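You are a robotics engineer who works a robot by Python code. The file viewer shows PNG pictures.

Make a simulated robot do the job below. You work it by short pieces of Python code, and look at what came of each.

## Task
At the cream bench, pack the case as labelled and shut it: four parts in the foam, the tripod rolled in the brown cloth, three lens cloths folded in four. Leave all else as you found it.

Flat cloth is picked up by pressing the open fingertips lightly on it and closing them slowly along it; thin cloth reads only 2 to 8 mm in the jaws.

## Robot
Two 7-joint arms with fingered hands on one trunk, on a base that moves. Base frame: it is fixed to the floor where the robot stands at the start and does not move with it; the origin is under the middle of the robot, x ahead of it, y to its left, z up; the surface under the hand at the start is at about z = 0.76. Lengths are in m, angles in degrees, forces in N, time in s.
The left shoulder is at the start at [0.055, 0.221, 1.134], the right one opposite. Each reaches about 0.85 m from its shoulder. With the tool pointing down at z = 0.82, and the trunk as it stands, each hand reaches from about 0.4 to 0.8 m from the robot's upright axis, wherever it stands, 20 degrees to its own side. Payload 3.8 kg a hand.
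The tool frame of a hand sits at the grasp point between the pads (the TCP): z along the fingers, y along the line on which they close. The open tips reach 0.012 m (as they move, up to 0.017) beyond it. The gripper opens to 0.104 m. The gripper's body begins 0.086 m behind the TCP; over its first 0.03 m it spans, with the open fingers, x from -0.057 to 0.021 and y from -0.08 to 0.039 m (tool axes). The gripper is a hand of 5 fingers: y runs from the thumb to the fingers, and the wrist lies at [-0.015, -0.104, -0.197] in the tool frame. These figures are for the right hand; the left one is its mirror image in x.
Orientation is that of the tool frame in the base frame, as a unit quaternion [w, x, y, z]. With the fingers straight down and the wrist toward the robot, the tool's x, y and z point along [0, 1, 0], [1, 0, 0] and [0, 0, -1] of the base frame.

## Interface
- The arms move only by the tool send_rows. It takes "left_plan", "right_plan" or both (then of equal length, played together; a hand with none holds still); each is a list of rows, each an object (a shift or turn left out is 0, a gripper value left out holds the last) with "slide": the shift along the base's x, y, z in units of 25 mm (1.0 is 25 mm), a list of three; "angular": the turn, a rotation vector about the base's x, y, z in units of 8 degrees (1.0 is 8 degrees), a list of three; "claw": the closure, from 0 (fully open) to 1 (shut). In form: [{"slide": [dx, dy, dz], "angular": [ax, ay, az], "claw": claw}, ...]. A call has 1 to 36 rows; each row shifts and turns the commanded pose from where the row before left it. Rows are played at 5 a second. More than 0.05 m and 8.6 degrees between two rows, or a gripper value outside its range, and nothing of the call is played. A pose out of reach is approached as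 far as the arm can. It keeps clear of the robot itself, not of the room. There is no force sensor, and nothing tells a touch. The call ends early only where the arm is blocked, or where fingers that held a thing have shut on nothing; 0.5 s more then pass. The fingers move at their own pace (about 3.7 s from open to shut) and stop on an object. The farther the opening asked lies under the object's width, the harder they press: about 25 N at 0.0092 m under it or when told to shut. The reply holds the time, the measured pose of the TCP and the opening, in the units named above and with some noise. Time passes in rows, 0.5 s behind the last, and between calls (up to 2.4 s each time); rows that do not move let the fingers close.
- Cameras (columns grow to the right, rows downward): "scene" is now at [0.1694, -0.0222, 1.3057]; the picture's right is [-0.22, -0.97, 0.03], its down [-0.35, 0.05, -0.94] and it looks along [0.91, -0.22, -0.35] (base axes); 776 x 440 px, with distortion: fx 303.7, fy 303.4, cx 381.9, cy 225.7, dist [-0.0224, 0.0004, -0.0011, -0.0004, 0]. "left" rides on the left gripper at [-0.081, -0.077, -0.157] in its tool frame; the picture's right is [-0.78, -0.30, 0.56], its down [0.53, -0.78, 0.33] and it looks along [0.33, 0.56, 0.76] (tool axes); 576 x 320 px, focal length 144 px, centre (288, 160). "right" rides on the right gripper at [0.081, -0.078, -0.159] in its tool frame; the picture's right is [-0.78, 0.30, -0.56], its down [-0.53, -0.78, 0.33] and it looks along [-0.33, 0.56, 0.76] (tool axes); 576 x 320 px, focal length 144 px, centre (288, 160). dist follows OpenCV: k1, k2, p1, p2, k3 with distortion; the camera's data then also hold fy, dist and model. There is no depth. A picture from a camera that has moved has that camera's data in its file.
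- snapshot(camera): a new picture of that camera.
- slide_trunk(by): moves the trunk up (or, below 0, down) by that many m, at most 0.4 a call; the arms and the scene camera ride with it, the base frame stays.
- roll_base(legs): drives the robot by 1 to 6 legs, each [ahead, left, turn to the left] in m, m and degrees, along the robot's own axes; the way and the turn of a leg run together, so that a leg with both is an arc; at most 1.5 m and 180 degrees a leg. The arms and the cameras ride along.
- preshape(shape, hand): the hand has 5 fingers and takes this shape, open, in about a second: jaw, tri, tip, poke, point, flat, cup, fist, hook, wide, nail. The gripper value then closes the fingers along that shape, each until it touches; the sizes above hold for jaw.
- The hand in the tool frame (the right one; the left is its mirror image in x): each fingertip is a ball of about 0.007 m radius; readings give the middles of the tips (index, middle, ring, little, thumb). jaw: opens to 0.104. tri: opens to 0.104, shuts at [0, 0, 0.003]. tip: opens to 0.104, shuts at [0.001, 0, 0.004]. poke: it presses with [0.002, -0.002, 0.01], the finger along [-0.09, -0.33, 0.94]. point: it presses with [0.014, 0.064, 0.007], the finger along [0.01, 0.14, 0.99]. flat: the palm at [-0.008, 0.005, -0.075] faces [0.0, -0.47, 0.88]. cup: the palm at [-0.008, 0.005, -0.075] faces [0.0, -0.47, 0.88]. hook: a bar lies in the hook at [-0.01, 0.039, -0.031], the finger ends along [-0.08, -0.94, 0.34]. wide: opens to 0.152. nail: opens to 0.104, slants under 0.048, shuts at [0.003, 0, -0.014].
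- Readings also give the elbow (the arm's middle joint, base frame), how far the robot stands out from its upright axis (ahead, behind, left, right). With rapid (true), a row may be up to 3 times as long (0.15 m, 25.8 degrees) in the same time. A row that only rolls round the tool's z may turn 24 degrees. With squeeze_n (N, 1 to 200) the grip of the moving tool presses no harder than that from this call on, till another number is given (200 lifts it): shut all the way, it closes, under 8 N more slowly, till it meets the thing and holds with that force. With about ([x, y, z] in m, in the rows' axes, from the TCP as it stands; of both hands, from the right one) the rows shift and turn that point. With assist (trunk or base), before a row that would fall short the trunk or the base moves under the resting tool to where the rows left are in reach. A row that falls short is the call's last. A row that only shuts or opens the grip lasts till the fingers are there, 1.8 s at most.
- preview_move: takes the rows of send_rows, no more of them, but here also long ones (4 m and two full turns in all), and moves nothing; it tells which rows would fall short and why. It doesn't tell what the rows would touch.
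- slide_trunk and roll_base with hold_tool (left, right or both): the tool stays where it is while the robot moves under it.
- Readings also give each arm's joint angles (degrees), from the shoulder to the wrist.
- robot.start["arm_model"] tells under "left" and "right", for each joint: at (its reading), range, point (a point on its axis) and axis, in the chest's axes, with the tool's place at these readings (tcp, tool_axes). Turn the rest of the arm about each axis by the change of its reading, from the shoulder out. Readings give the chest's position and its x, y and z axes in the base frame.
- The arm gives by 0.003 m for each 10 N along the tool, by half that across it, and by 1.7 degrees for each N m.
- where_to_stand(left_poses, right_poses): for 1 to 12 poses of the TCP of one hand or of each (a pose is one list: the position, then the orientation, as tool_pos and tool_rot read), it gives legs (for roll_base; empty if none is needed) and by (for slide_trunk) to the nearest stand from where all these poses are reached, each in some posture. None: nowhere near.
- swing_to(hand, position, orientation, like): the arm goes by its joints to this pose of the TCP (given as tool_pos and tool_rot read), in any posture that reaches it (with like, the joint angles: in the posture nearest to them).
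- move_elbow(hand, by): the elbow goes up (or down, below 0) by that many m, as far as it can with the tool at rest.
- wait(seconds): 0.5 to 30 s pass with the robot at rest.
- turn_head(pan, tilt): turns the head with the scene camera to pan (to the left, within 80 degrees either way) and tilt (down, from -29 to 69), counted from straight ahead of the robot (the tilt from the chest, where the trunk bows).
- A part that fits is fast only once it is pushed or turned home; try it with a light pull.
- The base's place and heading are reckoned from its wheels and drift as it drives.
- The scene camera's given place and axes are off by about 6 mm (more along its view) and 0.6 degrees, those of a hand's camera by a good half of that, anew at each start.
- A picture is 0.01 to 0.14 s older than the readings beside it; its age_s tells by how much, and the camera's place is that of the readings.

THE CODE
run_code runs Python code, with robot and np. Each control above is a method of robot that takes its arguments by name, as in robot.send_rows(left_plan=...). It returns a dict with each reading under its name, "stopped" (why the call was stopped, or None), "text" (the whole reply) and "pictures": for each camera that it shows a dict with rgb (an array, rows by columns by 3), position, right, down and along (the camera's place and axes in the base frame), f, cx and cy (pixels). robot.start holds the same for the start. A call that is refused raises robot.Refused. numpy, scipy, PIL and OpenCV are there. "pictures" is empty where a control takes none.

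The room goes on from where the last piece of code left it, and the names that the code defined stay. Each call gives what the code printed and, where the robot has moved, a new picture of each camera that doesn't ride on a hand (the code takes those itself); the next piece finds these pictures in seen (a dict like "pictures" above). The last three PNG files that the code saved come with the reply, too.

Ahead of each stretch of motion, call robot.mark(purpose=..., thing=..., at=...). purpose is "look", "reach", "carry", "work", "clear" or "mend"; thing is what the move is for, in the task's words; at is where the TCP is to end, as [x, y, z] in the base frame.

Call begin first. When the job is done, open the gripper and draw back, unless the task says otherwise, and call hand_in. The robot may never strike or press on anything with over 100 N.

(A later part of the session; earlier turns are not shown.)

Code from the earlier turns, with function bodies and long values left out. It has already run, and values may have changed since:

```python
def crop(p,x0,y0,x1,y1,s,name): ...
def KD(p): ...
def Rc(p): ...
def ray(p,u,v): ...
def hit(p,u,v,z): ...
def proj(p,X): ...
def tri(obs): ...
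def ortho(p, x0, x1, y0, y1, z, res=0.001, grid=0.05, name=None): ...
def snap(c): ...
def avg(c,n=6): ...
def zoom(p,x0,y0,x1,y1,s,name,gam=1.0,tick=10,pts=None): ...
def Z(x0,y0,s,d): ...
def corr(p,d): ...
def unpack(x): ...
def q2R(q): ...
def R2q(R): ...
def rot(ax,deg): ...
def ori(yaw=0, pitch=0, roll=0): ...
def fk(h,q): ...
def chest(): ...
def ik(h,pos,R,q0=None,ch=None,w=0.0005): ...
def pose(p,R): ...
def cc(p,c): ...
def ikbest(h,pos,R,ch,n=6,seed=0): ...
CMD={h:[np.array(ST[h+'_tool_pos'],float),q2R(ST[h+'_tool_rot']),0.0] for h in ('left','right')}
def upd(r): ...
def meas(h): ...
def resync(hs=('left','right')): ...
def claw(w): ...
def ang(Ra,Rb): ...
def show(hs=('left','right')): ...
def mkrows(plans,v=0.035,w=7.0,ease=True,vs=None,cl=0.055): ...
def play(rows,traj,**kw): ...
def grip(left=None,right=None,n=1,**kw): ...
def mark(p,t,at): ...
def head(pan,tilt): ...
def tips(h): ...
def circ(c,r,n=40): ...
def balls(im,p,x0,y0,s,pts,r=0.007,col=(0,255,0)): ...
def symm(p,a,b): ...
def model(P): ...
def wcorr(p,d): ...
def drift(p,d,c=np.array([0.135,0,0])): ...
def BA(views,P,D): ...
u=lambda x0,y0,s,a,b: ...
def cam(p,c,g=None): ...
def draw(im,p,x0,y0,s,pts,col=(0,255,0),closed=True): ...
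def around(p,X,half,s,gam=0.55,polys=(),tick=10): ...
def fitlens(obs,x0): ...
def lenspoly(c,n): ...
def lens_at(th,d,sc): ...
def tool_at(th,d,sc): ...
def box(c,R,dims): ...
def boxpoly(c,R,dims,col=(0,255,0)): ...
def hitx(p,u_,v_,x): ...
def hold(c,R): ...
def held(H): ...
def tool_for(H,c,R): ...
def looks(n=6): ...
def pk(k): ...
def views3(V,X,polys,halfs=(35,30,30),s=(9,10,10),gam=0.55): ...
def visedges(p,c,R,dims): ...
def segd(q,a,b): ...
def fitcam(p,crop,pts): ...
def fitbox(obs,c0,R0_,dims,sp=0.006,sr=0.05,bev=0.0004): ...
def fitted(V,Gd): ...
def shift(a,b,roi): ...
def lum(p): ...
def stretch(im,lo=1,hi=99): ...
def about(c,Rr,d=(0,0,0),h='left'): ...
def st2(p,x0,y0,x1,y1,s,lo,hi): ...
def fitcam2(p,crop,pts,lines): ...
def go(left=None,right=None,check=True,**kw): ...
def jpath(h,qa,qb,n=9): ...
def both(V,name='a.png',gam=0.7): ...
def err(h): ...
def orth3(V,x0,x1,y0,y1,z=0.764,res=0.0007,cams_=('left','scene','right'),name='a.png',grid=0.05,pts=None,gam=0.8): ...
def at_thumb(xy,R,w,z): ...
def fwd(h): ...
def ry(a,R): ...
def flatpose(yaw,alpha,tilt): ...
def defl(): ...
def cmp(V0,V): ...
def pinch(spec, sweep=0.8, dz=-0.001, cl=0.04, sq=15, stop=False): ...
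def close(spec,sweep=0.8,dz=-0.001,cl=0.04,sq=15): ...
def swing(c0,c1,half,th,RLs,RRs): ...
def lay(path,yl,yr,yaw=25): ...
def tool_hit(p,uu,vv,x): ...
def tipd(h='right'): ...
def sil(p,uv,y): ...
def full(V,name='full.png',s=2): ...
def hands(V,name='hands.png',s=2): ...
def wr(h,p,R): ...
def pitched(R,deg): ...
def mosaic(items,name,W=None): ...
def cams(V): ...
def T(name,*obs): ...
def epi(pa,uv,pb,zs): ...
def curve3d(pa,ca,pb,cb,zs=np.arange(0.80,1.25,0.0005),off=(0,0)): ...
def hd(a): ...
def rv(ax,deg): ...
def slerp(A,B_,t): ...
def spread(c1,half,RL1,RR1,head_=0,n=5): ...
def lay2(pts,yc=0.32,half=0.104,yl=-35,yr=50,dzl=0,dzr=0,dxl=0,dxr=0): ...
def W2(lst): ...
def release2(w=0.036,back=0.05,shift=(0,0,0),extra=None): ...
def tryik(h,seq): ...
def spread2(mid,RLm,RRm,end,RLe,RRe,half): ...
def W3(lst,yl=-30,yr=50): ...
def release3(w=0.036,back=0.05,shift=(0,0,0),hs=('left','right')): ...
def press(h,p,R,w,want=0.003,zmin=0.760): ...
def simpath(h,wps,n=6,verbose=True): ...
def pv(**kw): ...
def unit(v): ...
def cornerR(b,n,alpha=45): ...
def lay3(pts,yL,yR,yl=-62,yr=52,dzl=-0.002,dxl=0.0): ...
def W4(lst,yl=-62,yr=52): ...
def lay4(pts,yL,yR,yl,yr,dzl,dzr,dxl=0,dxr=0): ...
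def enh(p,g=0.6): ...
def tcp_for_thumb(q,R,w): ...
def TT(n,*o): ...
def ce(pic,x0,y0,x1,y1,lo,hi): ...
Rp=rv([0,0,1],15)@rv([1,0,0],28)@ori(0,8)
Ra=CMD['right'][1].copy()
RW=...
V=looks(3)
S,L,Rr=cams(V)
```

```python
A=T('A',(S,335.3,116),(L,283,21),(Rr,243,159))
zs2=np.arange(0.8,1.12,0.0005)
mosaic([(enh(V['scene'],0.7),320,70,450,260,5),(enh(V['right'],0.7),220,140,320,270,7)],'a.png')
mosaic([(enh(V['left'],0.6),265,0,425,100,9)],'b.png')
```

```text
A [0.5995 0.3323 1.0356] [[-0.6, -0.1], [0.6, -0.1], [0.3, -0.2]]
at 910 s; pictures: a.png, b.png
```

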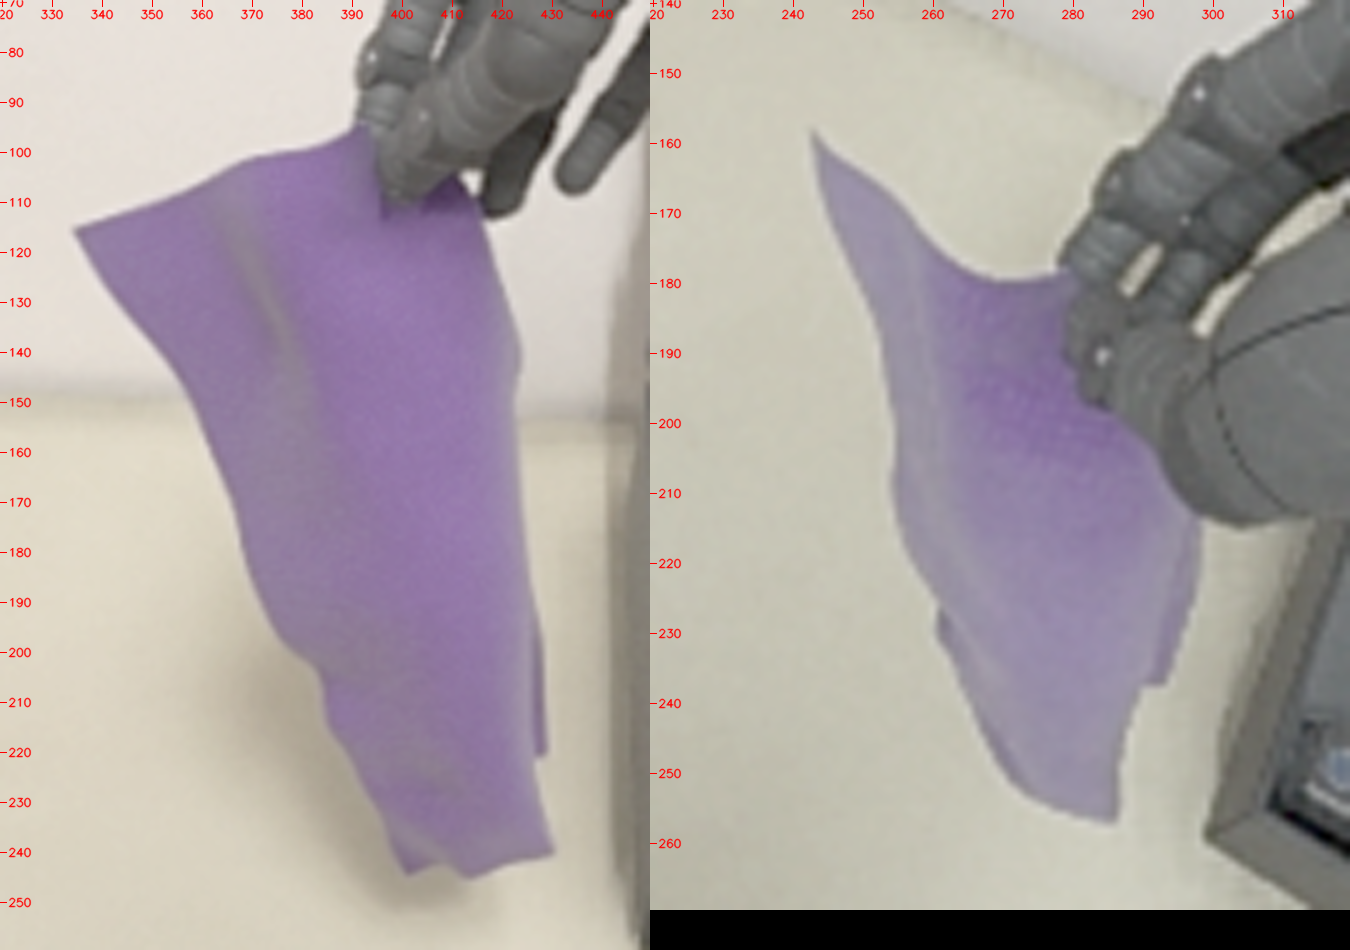

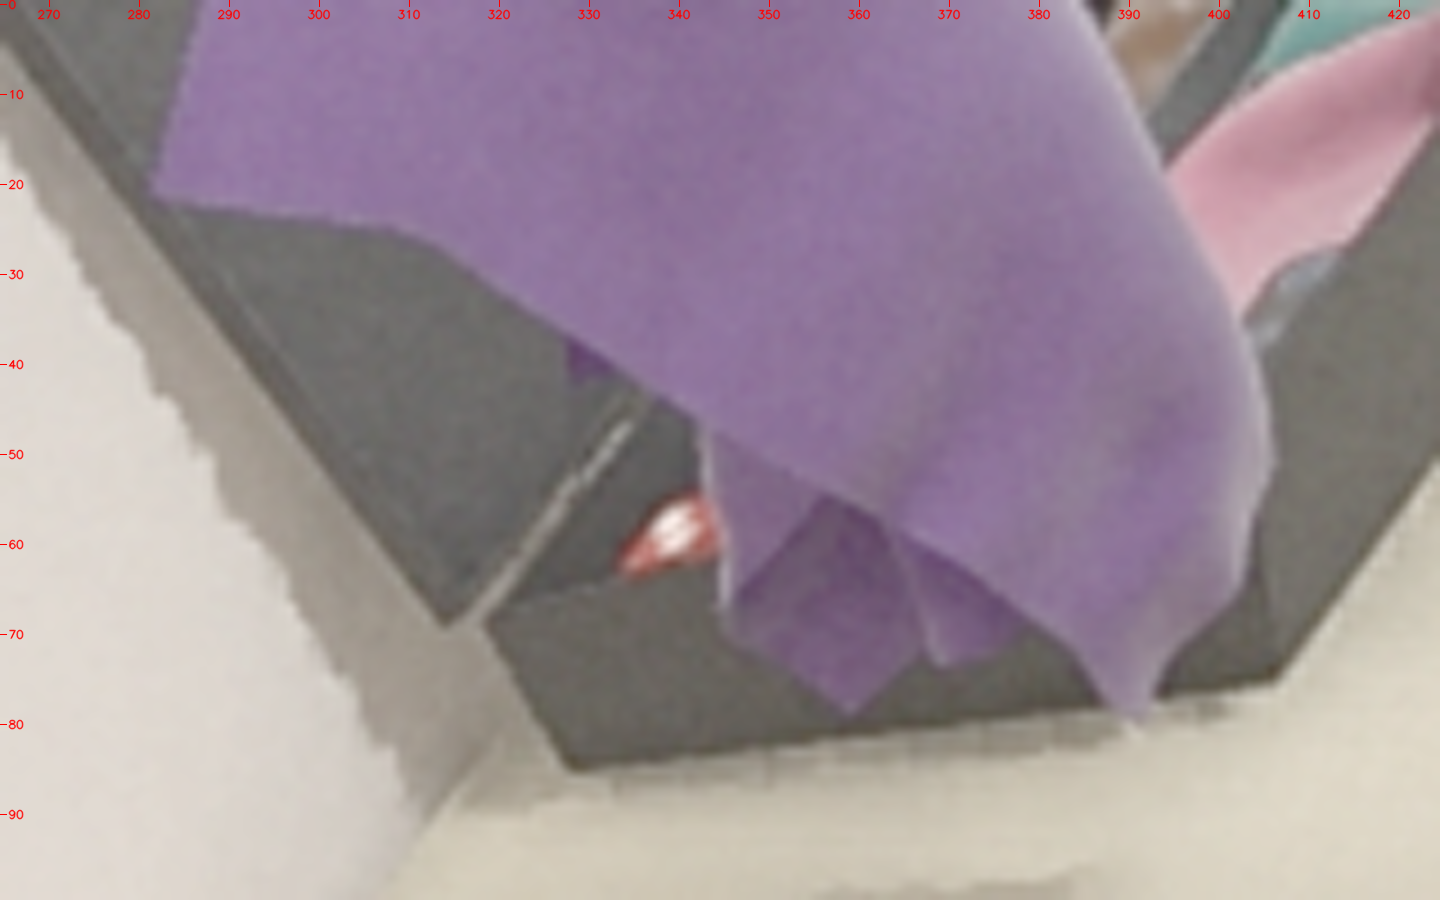

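```python
A=T('A',(S,334.5,115.5),(L,281.3,21.3),(Rr,242.7,158))
hemS=[(343,112.5),(352,109.5),(361,106),(370,101.5),(382,99)]
print('hem R');h1=curve3d(S,hemS,Rr,[(242.7,158),(246,162),(253,166),(259,174),(265,179),(272,180),(279,178)],zs2);print(h1)
print('hem L');h2=curve3d(S,hemS[:2],L,[(281.3,21.3),(284,11),(287,0)],zs2);print(h2)
sideS=[(339,123),(345,132),(353,141),(360,154),(367,175)]
print('side R');s1=curve3d(S,sideS,Rr,[(242.7,158),(244.5,168),(249,178),(252.5,188),(254.5,200),(254,210),(256,218)],zs2);print(s1)
print('side L');s2=curve3d(S,sideS,L,[(281.3,21.3),(295,23.5),(308,25),(314,27.5),(328,37),(342,46),(360,56)],zs2);print(s2)
```

```text
A [0.6005 0.3338 1.0364] [[-0.7, -0.6], [1.0, 0.1], [0.2, -0.3]]
hem R
[[0.5899 0.3171 1.0465 0.0398]
 [0.5859 0.3034 1.0535 0.1343]
 [0.5761 0.2889 1.064  0.0871]
 [0.5659 0.2753 1.0755 0.0946]
 [0.5634 0.2603 1.0805 0.0585]]
hem L
[[0.5899 0.3171 1.0465 1.8649]
 [0.6008 0.3072 1.0455 2.7028]]
side R
[[0.5919 0.3253 1.0295 0.0955]
 [0.5877 0.3171 1.0185 0.1155]
 [0.5819 0.3055 1.0085 0.0339]
 [0.5767 0.2959 0.991  0.0431]
 [0.5656 0.2855 0.9625 0.0069]]
side L
[[0.5952 0.3263 1.0275 0.2069]
 [0.5893 0.3176 1.0175 0.2894]
 [0.5864 0.3067 1.0055 0.0592]
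 [0.5822 0.2972 0.987  0.0767]
 [0.571  0.2867 0.958  0.0945]]
at 910 s; pictures: none, as the robot has not moved
```

```python
def frame(y,z):
    y=np.array(y,float);y/=np.linalg.norm(y);z=np.array(z,float);z-=y*(y@z);z/=np.linalg.norm(z);return np.column_stack([np.cross(y,z),y,z])
RH=frame([0.96,-0.28,0],[-0.28,-0.95,0.12]); print(RH)
pin=np.array([0.587,0.3075,1.032]); pG=pin-0.003*RH[:,2]; pPre=pG-0.06*RH[:,2]
Ra=CMD['left'][1].copy()
LW=[(np.array([0.565,0.45,0.975]),slerp(Ra,RH,0.6),claw(0.05)),(pPre,RH,claw(0.05))]
print(pv(left=LW+[(pG,RH,claw(0.05))])); simpath('left',[(p,R) for p,R,c in LW]+[(pG,RH)])
print(wr('left',pG,RH))
print([np.round(hit(L,328,42,z),3) for z in (0.9,0.95,0.98)])
```

```text
[[-0.0337  0.96   -0.278 ]
 [-0.1155 -0.28   -0.953 ]
 [-0.9927  0.      0.1203]]
every row is in reach
left 
[0.565 0.45  0.975] [ 37.  73. -30.  94. -39.  54. 168.] 0.0001 elb [0.18 0.69 1.06]
[0.605 0.368 1.024] [ 57.  61. -58.  85.  -5.  51. 170.] 0.0 elb [0.24 0.67 1.04]
[0.588 0.31  1.032] [ 56.  61. -59.  95.  -5.  41. 170.] 0.0 elb [0.24 0.66 1.03]
[0.5422 0.5255 0.9931]
[array([0.772, 0.122, 0.9  ]), array([0.639, 0.243, 0.95 ]), array([0.559, 0.316, 0.98 ])]
at 910 s; pictures: scene
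```

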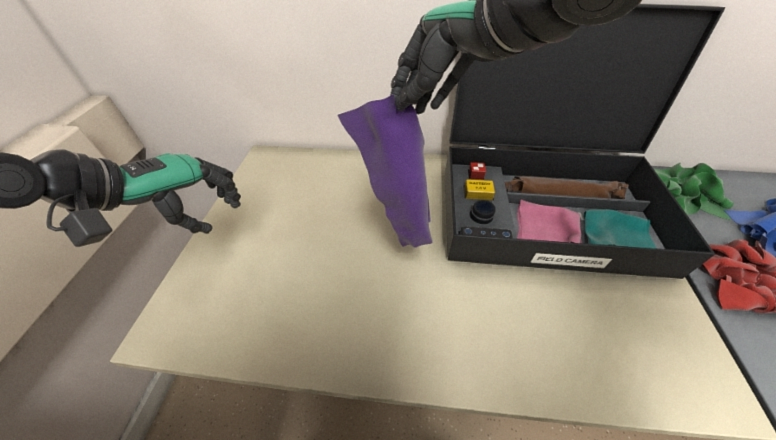

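```python
mark('mend','purple lens cloth corner',pPre)
go(left=LW,v=0.02,w=7)
V=looks(3); S,L,Rr=cams(V)
show(['left']); print(tips('left'))
mosaic([(enh(V['scene'],0.7),280,60,440,200,5),(enh(V['left'],0.7),250,130,390,270,5)],'a.png')
mosaic([(enh(V['right'],0.7),180,110,310,230,7)],'b.png')
```

```text
t 913.8 stopped None
left [0.6043 0.3673 1.0233] err [-0.2 -0.2 -1.1] ang 0.2 open 0.0488 q [53.2, 60.1, -52.6, 85.3, -8.7, 51.4, 172.3] elb [0.2408, 0.6621, 1.027]
[[0.6343 0.3553 1.0297]
 [0.6334 0.3532 1.0134]
 [0.6334 0.3535 0.9953]
 [0.6386 0.3632 0.9791]
 [0.5716 0.3732 1.0241]]
at 914 s; pictures: scene, a.png, b.png
```

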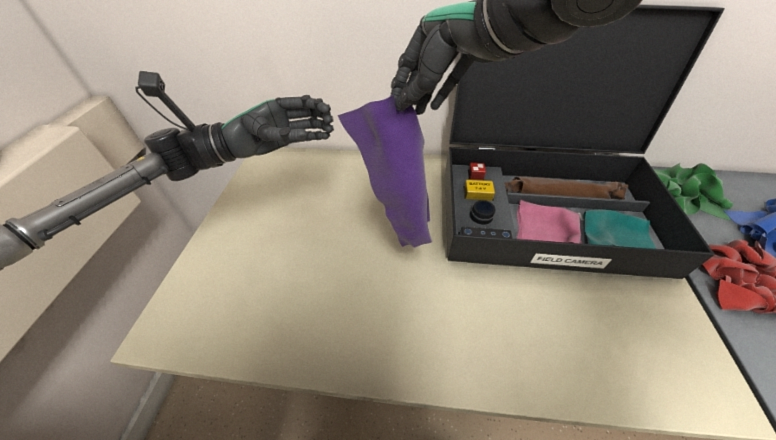

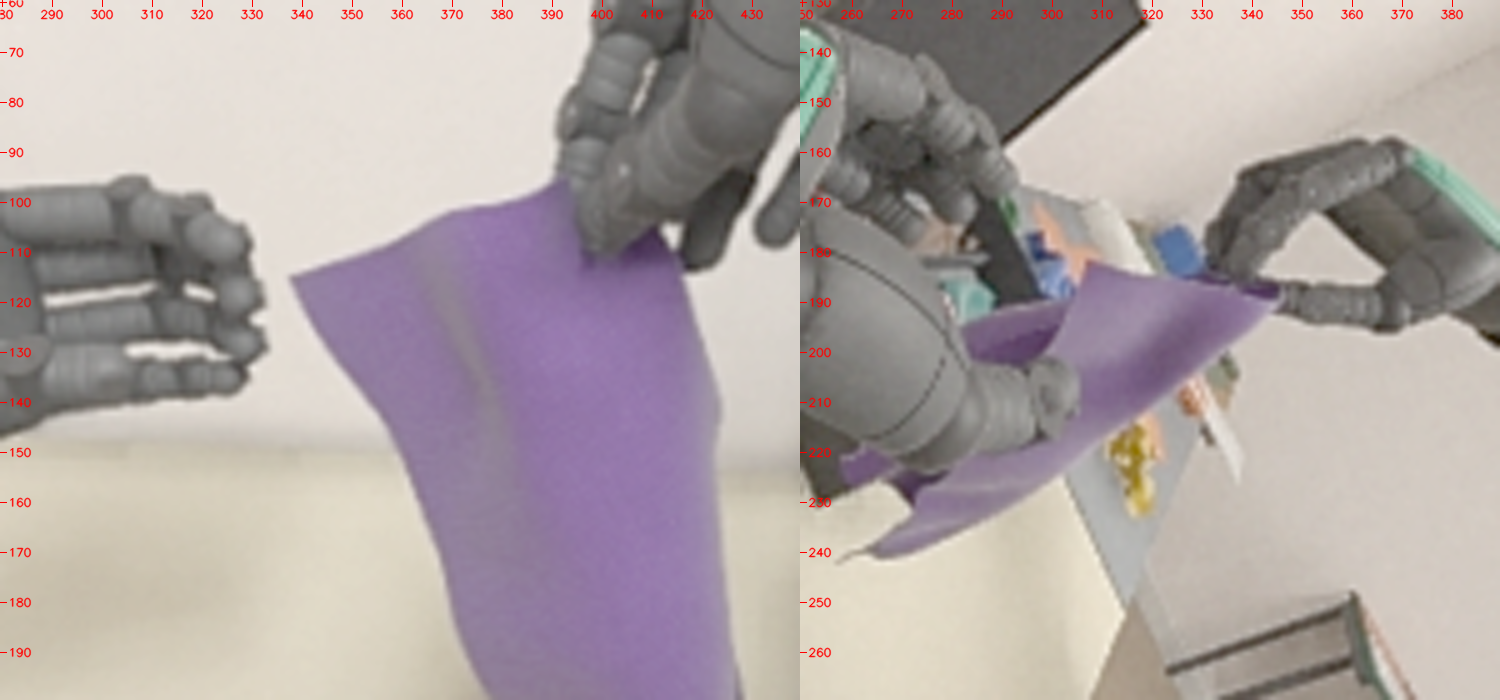

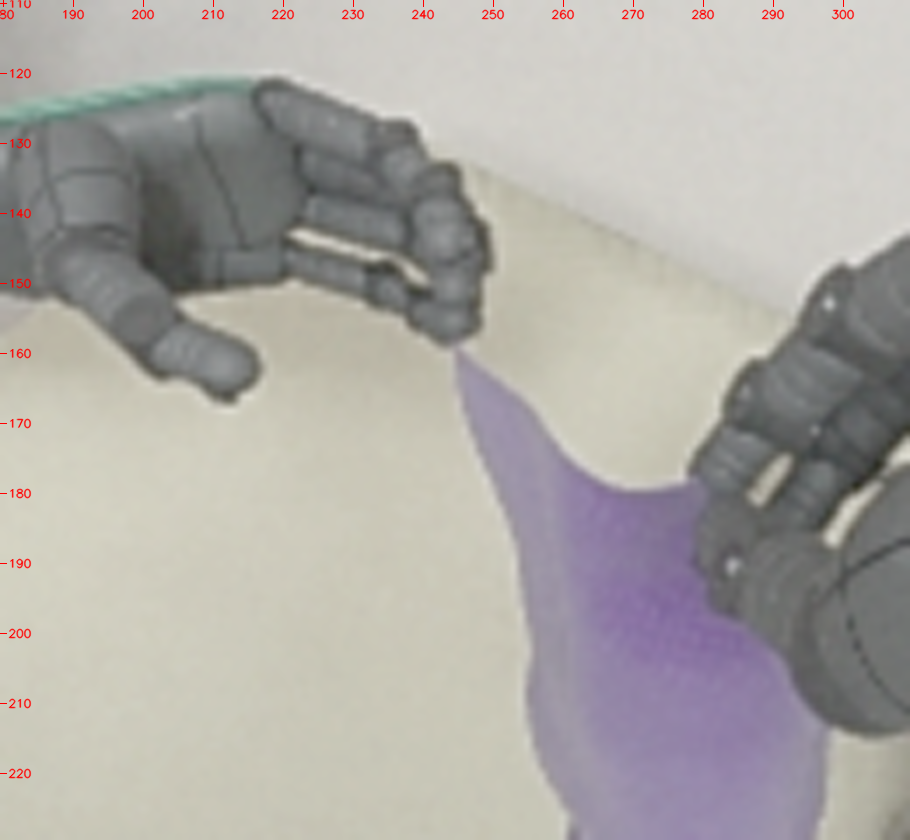

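```python
A2=T('A',(S,337.5,114.5),(L,307,182),(Rr,244.7,159))
print('hem L');print(curve3d(S,[(346,111.5),(354,108.5),(362,105)],L,[(307,182),(317,184),(326,185),(338,186.5),(346,188)],zs2))
print('side L');print(curve3d(S,[(342,123),(348,132),(355,141)],L,[(307,182),(304,190),(300,200)],zs2))
pin=A2+np.array([-0.0135,-0.0265,-0.003]); pG=pin-0.003*RH[:,2]; print(pG)
mark('mend','purple lens cloth corner',pG)
go(left=[(pG,RH,claw(0.04))],v=0.012)
V=looks(3); S,L,Rr=cams(V)
show(['left']); print(tips('left'))
mosaic([(enh(V['scene'],0.7),300,70,420,170,7),(enh(V['left'],0.7),260,140,370,240,7)],'a.png')
mosaic([(enh(V['right'],0.7),200,120,310,220,8)],'b.png')
```

```text
A [0.6017 0.3295 1.0363] [[-0.4, 0.8], [0.4, 0.3], [0.7, -0.6]]
hem L
[[0.5936 0.3139 1.047  0.0151]
 [0.5885 0.3012 1.0545 0.0297]
 [0.5833 0.2891 1.0625 0.0778]]
side L
[[0.5971 0.3225 1.0275 0.0451]
 [0.5911 0.3138 1.0175 0.0512]
 [0.585  0.3034 1.0075 0.2399]]
[0.5891 0.3059 1.0329]
t 915.7 stopped None
left [0.5889 0.3055 1.0323] err [-0.2 -0.4 -0.6] ang 0.1 open 0.0406 q [59.6, 61.0, -62.6, 95.5, -2.4, 39.9, 167.7] elb [0.249, 0.663, 1.0391]
[[0.6142 0.2945 1.0382]
 [0.6133 0.2926 1.0213]
 [0.6148 0.2931 1.0052]
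 [0.6193 0.303  0.9876]
 [0.561  0.3106 1.0335]]
at 916 s; pictures: scene, a.png, b.png
```

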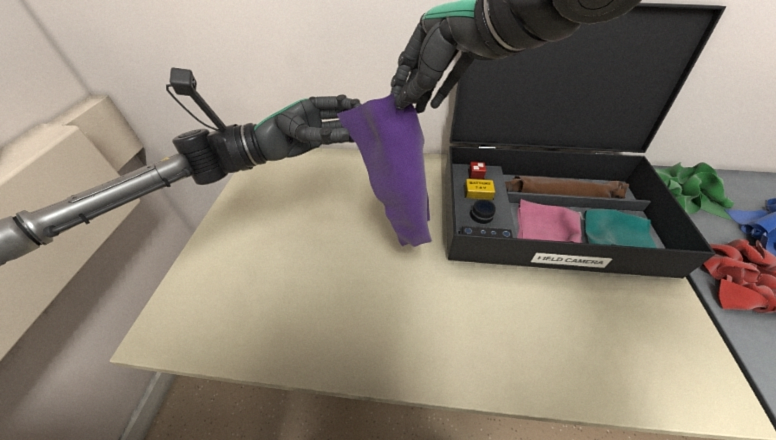

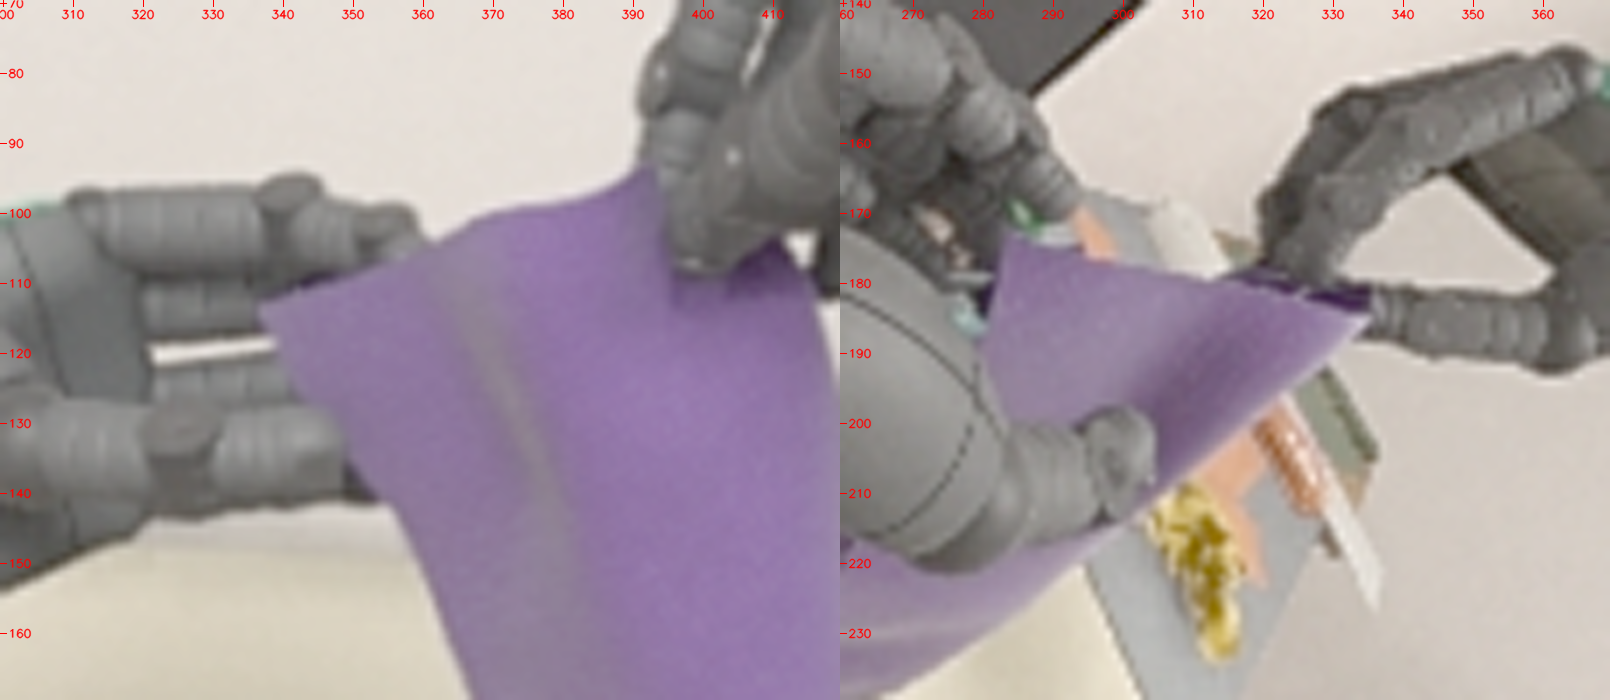

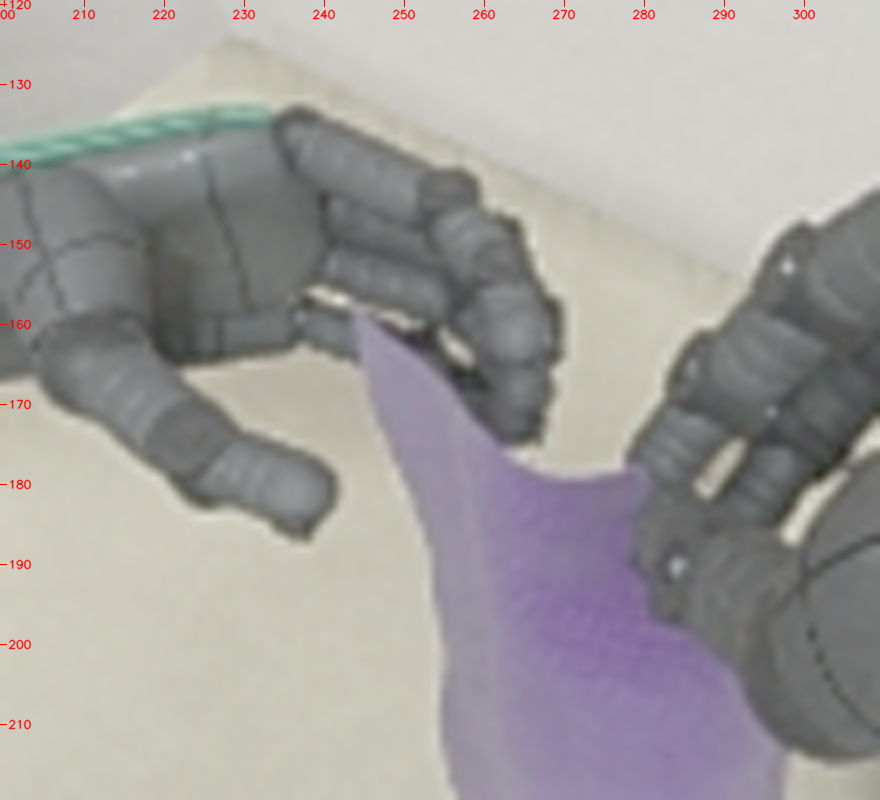

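```python
pG2=pG+0.003*RH[:,2]+np.array([0,0,-0.0005])
go(left=[(pG2,RH,1)],v=0.005,cl=0.06,squeeze_n=15,ease=False)
grip(left=1)
V=looks(3); S,L,Rr=cams(V)
show(['left','right']); print(tips('left'))
mosaic([(enh(V['scene'],0.7),300,70,420,170,7),(enh(V['left'],0.7),260,140,370,240,7)],'a.png')
mosaic([(enh(V['right'],0.7),200,120,310,220,8)],'b.png')
```

```text
t 920.7 stopped None
left [0.5881 0.3025 1.0321] err [-0.1 -0.5 -0.7] ang 0.1 open 0.0 q [59.5, 60.8, -62.6, 95.8, -2.5, 39.5, 167.6] elb [0.2488, 0.6619, 1.0379]
right [0.5744 0.24   1.0712] err [-0.6  0.   1.2] ang 0.3 open 0.0066 q [131.9, 38.4, -110.1, 112.7, 79.3, -39.9, 83.3] elb [0.328, -0.181, 1.258]
[[0.5927 0.2962 1.0352]
 [0.5889 0.2955 1.0217]
 [0.5876 0.2993 1.0044]
 [0.5918 0.3094 0.9879]
 [0.5809 0.2999 1.0303]]
at 921 s; pictures: scene, a.png, b.png
```

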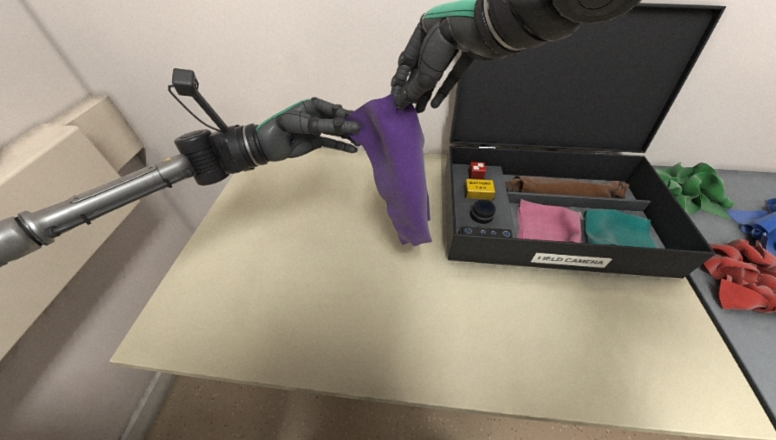

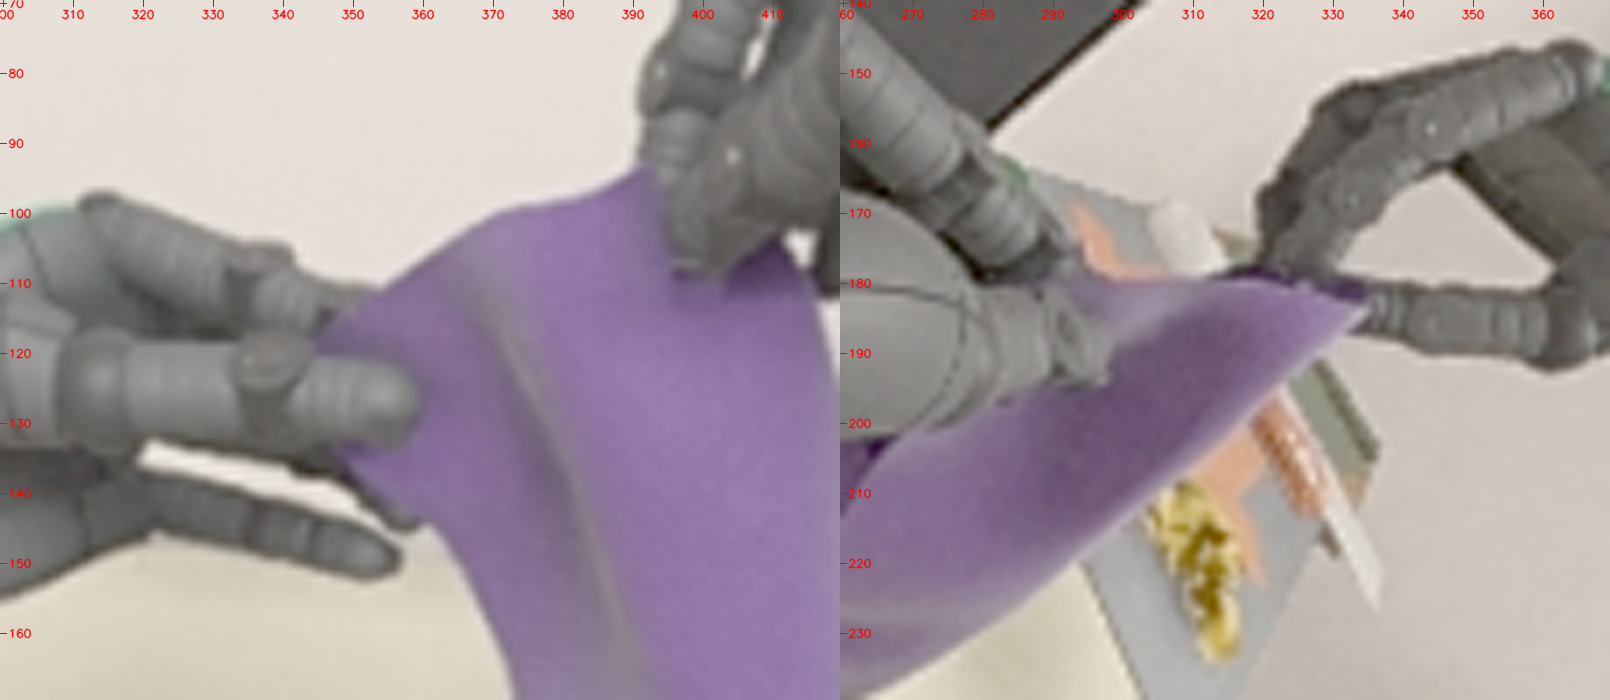

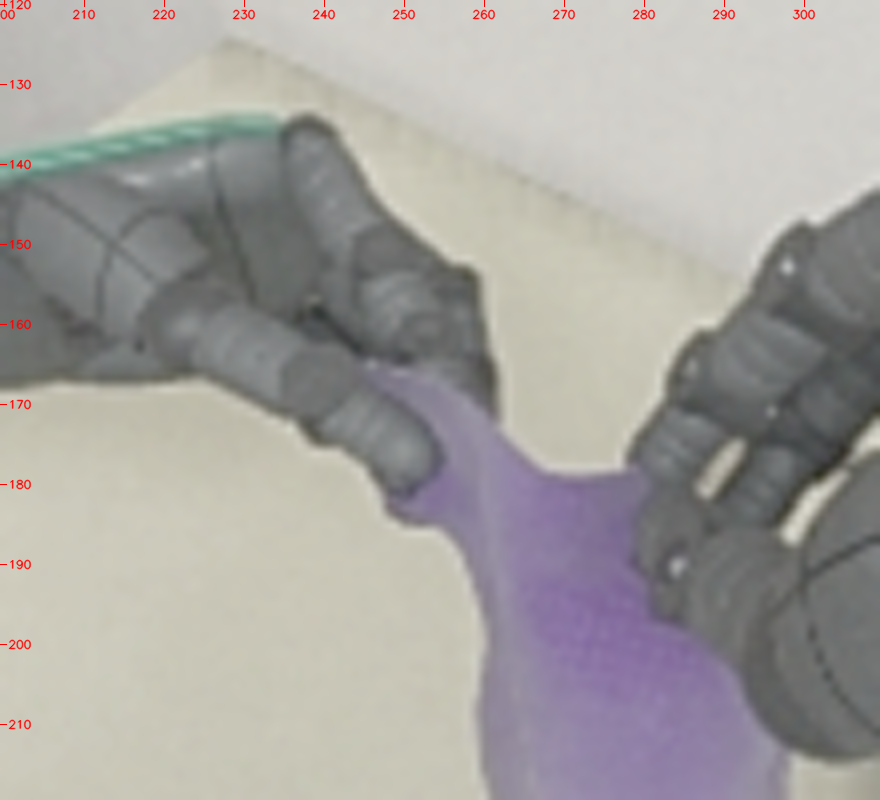

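```python
RHr=frame([0.97,-0.22,0],[0.22,0.97,0.1]); print(RHr)
RLup=ori(-80,52)
pl,Rl_,_=CMD['left']; pr,Rr0,_=CMD['right']
LW=[(pl+np.array([0,0,0.012]),Rl_,1),(np.array([0.585,0.30,1.15]),slerp(Rl_,RLup,0.45),1),(np.array([0.575,0.265,1.29]),RLup,1)]
RW=[(pr-0.025*Rr0[:,2],Rr0,claw(0.035)),(np.array([0.565,0.15,1.085]),slerp(Rr0,RHr,0.45),claw(0.035)),(np.array([0.56,0.11,1.06]),RHr,claw(0.035))]
print(pv(left=LW,right=RW))
simpath('left',[(p,R) for p,R,c in LW]); simpath('right',[(p,R) for p,R,c in RW])
```

```text
[[-0.0221  0.9752  0.2201]
 [-0.0976 -0.2212  0.9703]
 [ 0.995   0.      0.1   ]]
every row is in reach
left 
[0.588 0.303 1.045] [ 61.  62. -63.  97.  -3.  39. 169.] 0.0 elb [0.25 0.66 1.04]
[0.585 0.3   1.15 ] [ 74.  60. -56.  95. -17.  45. 154.] 0.0 elb [0.27 0.66 1.08]
[0.575 0.265 1.29 ] [ 97.  49. -53.  89. -36.  53. 137.] 0.0 elb [0.32 0.63 1.14]
[0.575 0.228 1.092] [ 134.   41. -109.  113.   84.  -41.   79.] 0.0 elb [ 0.32 -0.19  1.26]
[0.565 0.15  1.085] [ 122.   68. -110.  126.   65.  -19.   99.] 0.0 elb [ 0.24 -0.28  1.18]
[0.56 0.11 1.06] [ 21.  63. -26. 129.  -6.  -7. 160.] 0.0002 elb [ 0.17 -0.28  1.  ]
at 921 s; pictures: scene
```

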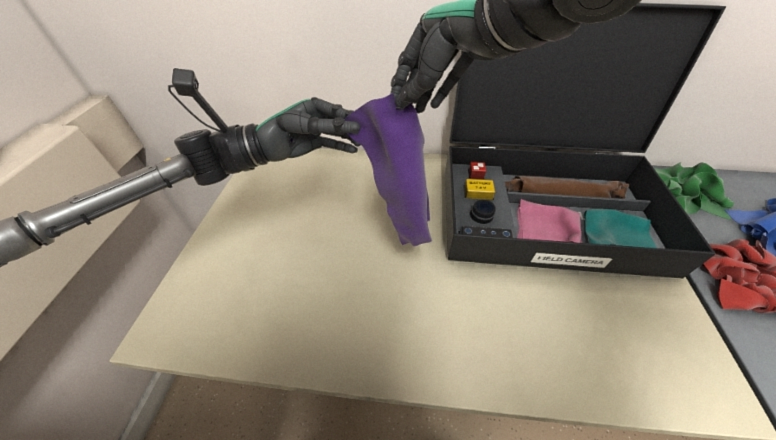

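```python
mark('mend','purple lens cloth',LW[-1][0])
go(right=[(pr+np.array([0,0.003,-0.008]),Rr0,claw(0.035))],v=0.01,cl=0.08,ease=False)
RW=[(np.array([0.572,0.215,1.09]),slerp(Rr0,RHr,0.1),claw(0.035)),(np.array([0.565,0.15,1.085]),slerp(Rr0,RHr,0.5),claw(0.035)),(np.array([0.56,0.11,1.06]),RHr,claw(0.035))]
LW[0]=(pl+np.array([0,0,0.03]),slerp(Rl_,RLup,0.08),1)
go(left=LW,right=RW,v=0.018,w=6)
head(8,30)
V=looks(3); S,L,Rr=cams(V)
show(['right','left'])
full(V); hands(V)
```

```text
t 927.8 stopped None
right [0.5594 0.1101 1.061 ] err [-0.6  0.1  1. ] ang 0.6 open 0.0355 q [22.4, 64.5, -27.8, 129.2, -14.3, -6.6, 170.0] elb [0.1729, -0.28, 1.005]
left [0.5742 0.2642 1.2894] err [-0.8 -0.8 -0.6] ang 0.2 open 0.0 q [96.1, 49.5, -52.7, 89.6, -36.3, 52.8, 137.2] elb [0.321, 0.6269, 1.141]
at 928 s; pictures: scene, full.png, hands.png
```

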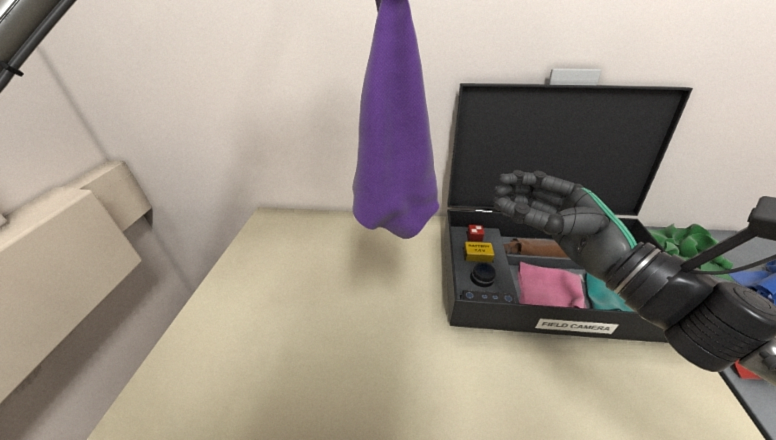

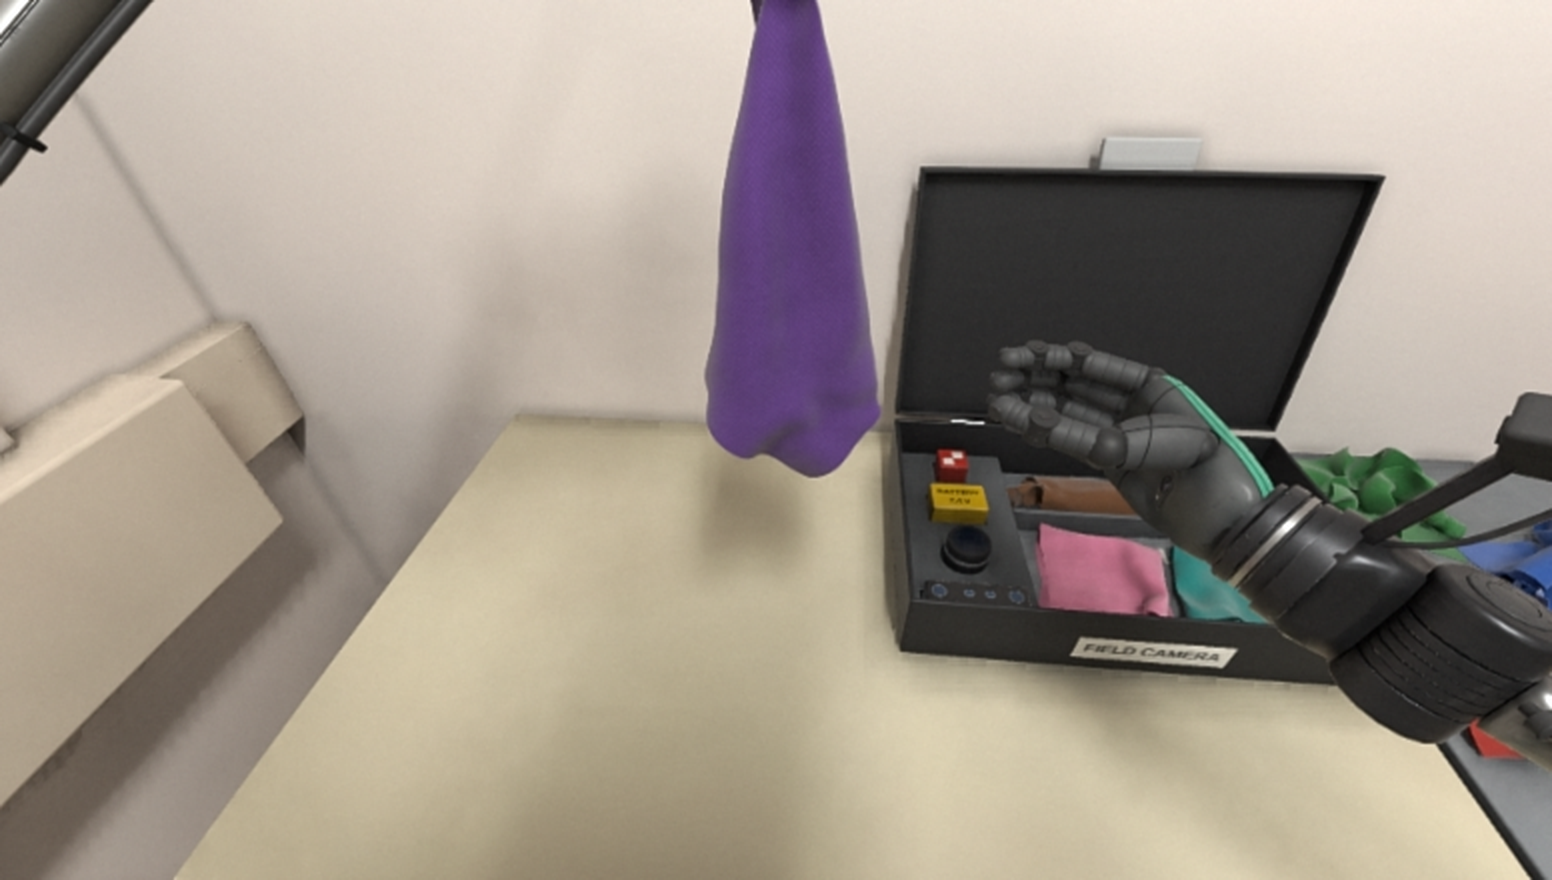

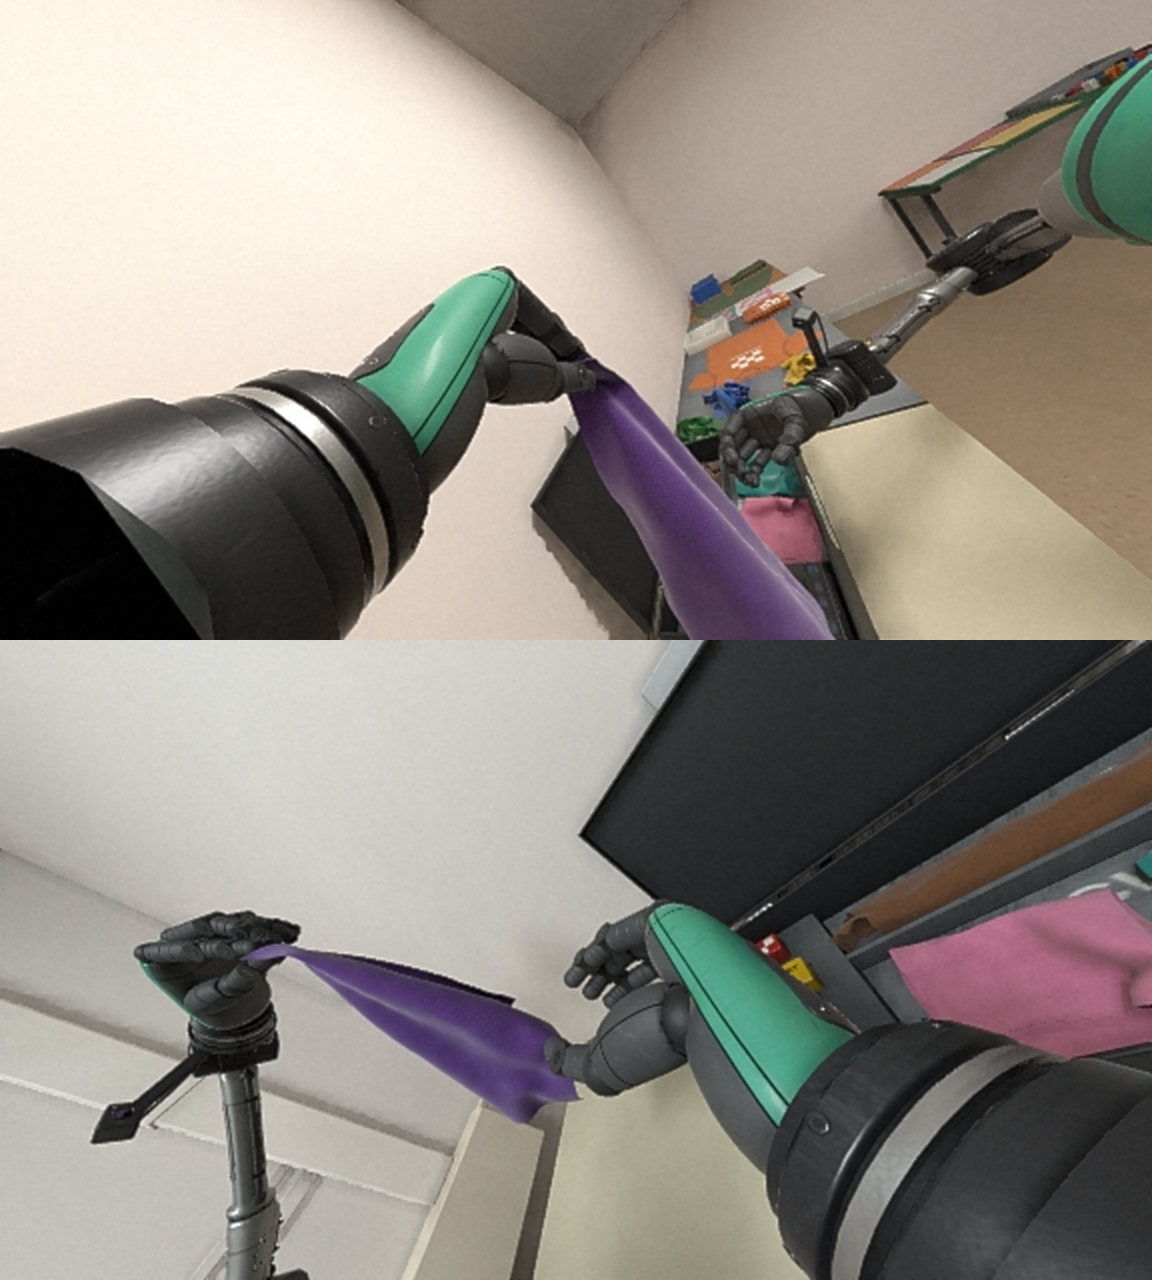

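```python
V=looks(6); S,L,Rr=cams(V)
mosaic([(enh(V['right'],0.55),110,135,310,255,9)],'a.png')
mosaic([(enh(V['scene'],0.6),335,0,455,250,4),(enh(V['left'],0.55),270,165,430,320,7)],'b.png')
print(Rr['position'],L['position'],S['position'])
pl=CMD['left'][0]
for d in np.arange(0.25,0.5,0.02):
    q0=hit(Rr,257,180,1.0); dirv=q0-np.array(Rr['position']); dirv/=np.linalg.norm(dirv); q=np.array(Rr['position'])+d*dirv
    print(np.round(q,3),np.round(np.linalg.norm(q-pl),3),np.round(proj(S,q),0),np.round(proj(L,q),0))
```

```text
[ 0.446  -0.034   1.1238] [0.4635 0.4277 1.3262] [0.2308 0.2116 1.2664]
[0.586 0.17  1.088] 0.224 [[456. 163.]] [[361. 246.]]
[0.597 0.186 1.085] 0.221 [[442. 161.]] [[357. 255.]]
[0.608 0.203 1.082] 0.22 [[429. 158.]] [[353. 265.]]
[0.619 0.219 1.079] 0.22 [[417. 156.]] [[348. 275.]]
[0.631 0.235 1.076] 0.223 [[406. 154.]] [[342. 286.]]
[0.642 0.252 1.073] 0.227 [[395. 152.]] [[337. 297.]]
[0.653 0.268 1.071] 0.233 [[385. 150.]] [[331. 310.]]
[0.664 0.284 1.068] 0.24 [[376. 149.]] [[325. 323.]]
[0.675 0.301 1.065] 0.249 [[366. 147.]] [[318. 337.]]
[0.687 0.317 1.062] 0.259 [[358. 145.]] [[310. 353.]]
[0.698 0.333 1.059] 0.27 [[350. 144.]] [[302. 369.]]
[0.709 0.35  1.056] 0.282 [[342. 142.]] [[294. 388.]]
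[0.72  0.366 1.053] 0.295 [[334. 141.]] [[284. 407.]]
at 929 s; pictures: a.png, b.png
```

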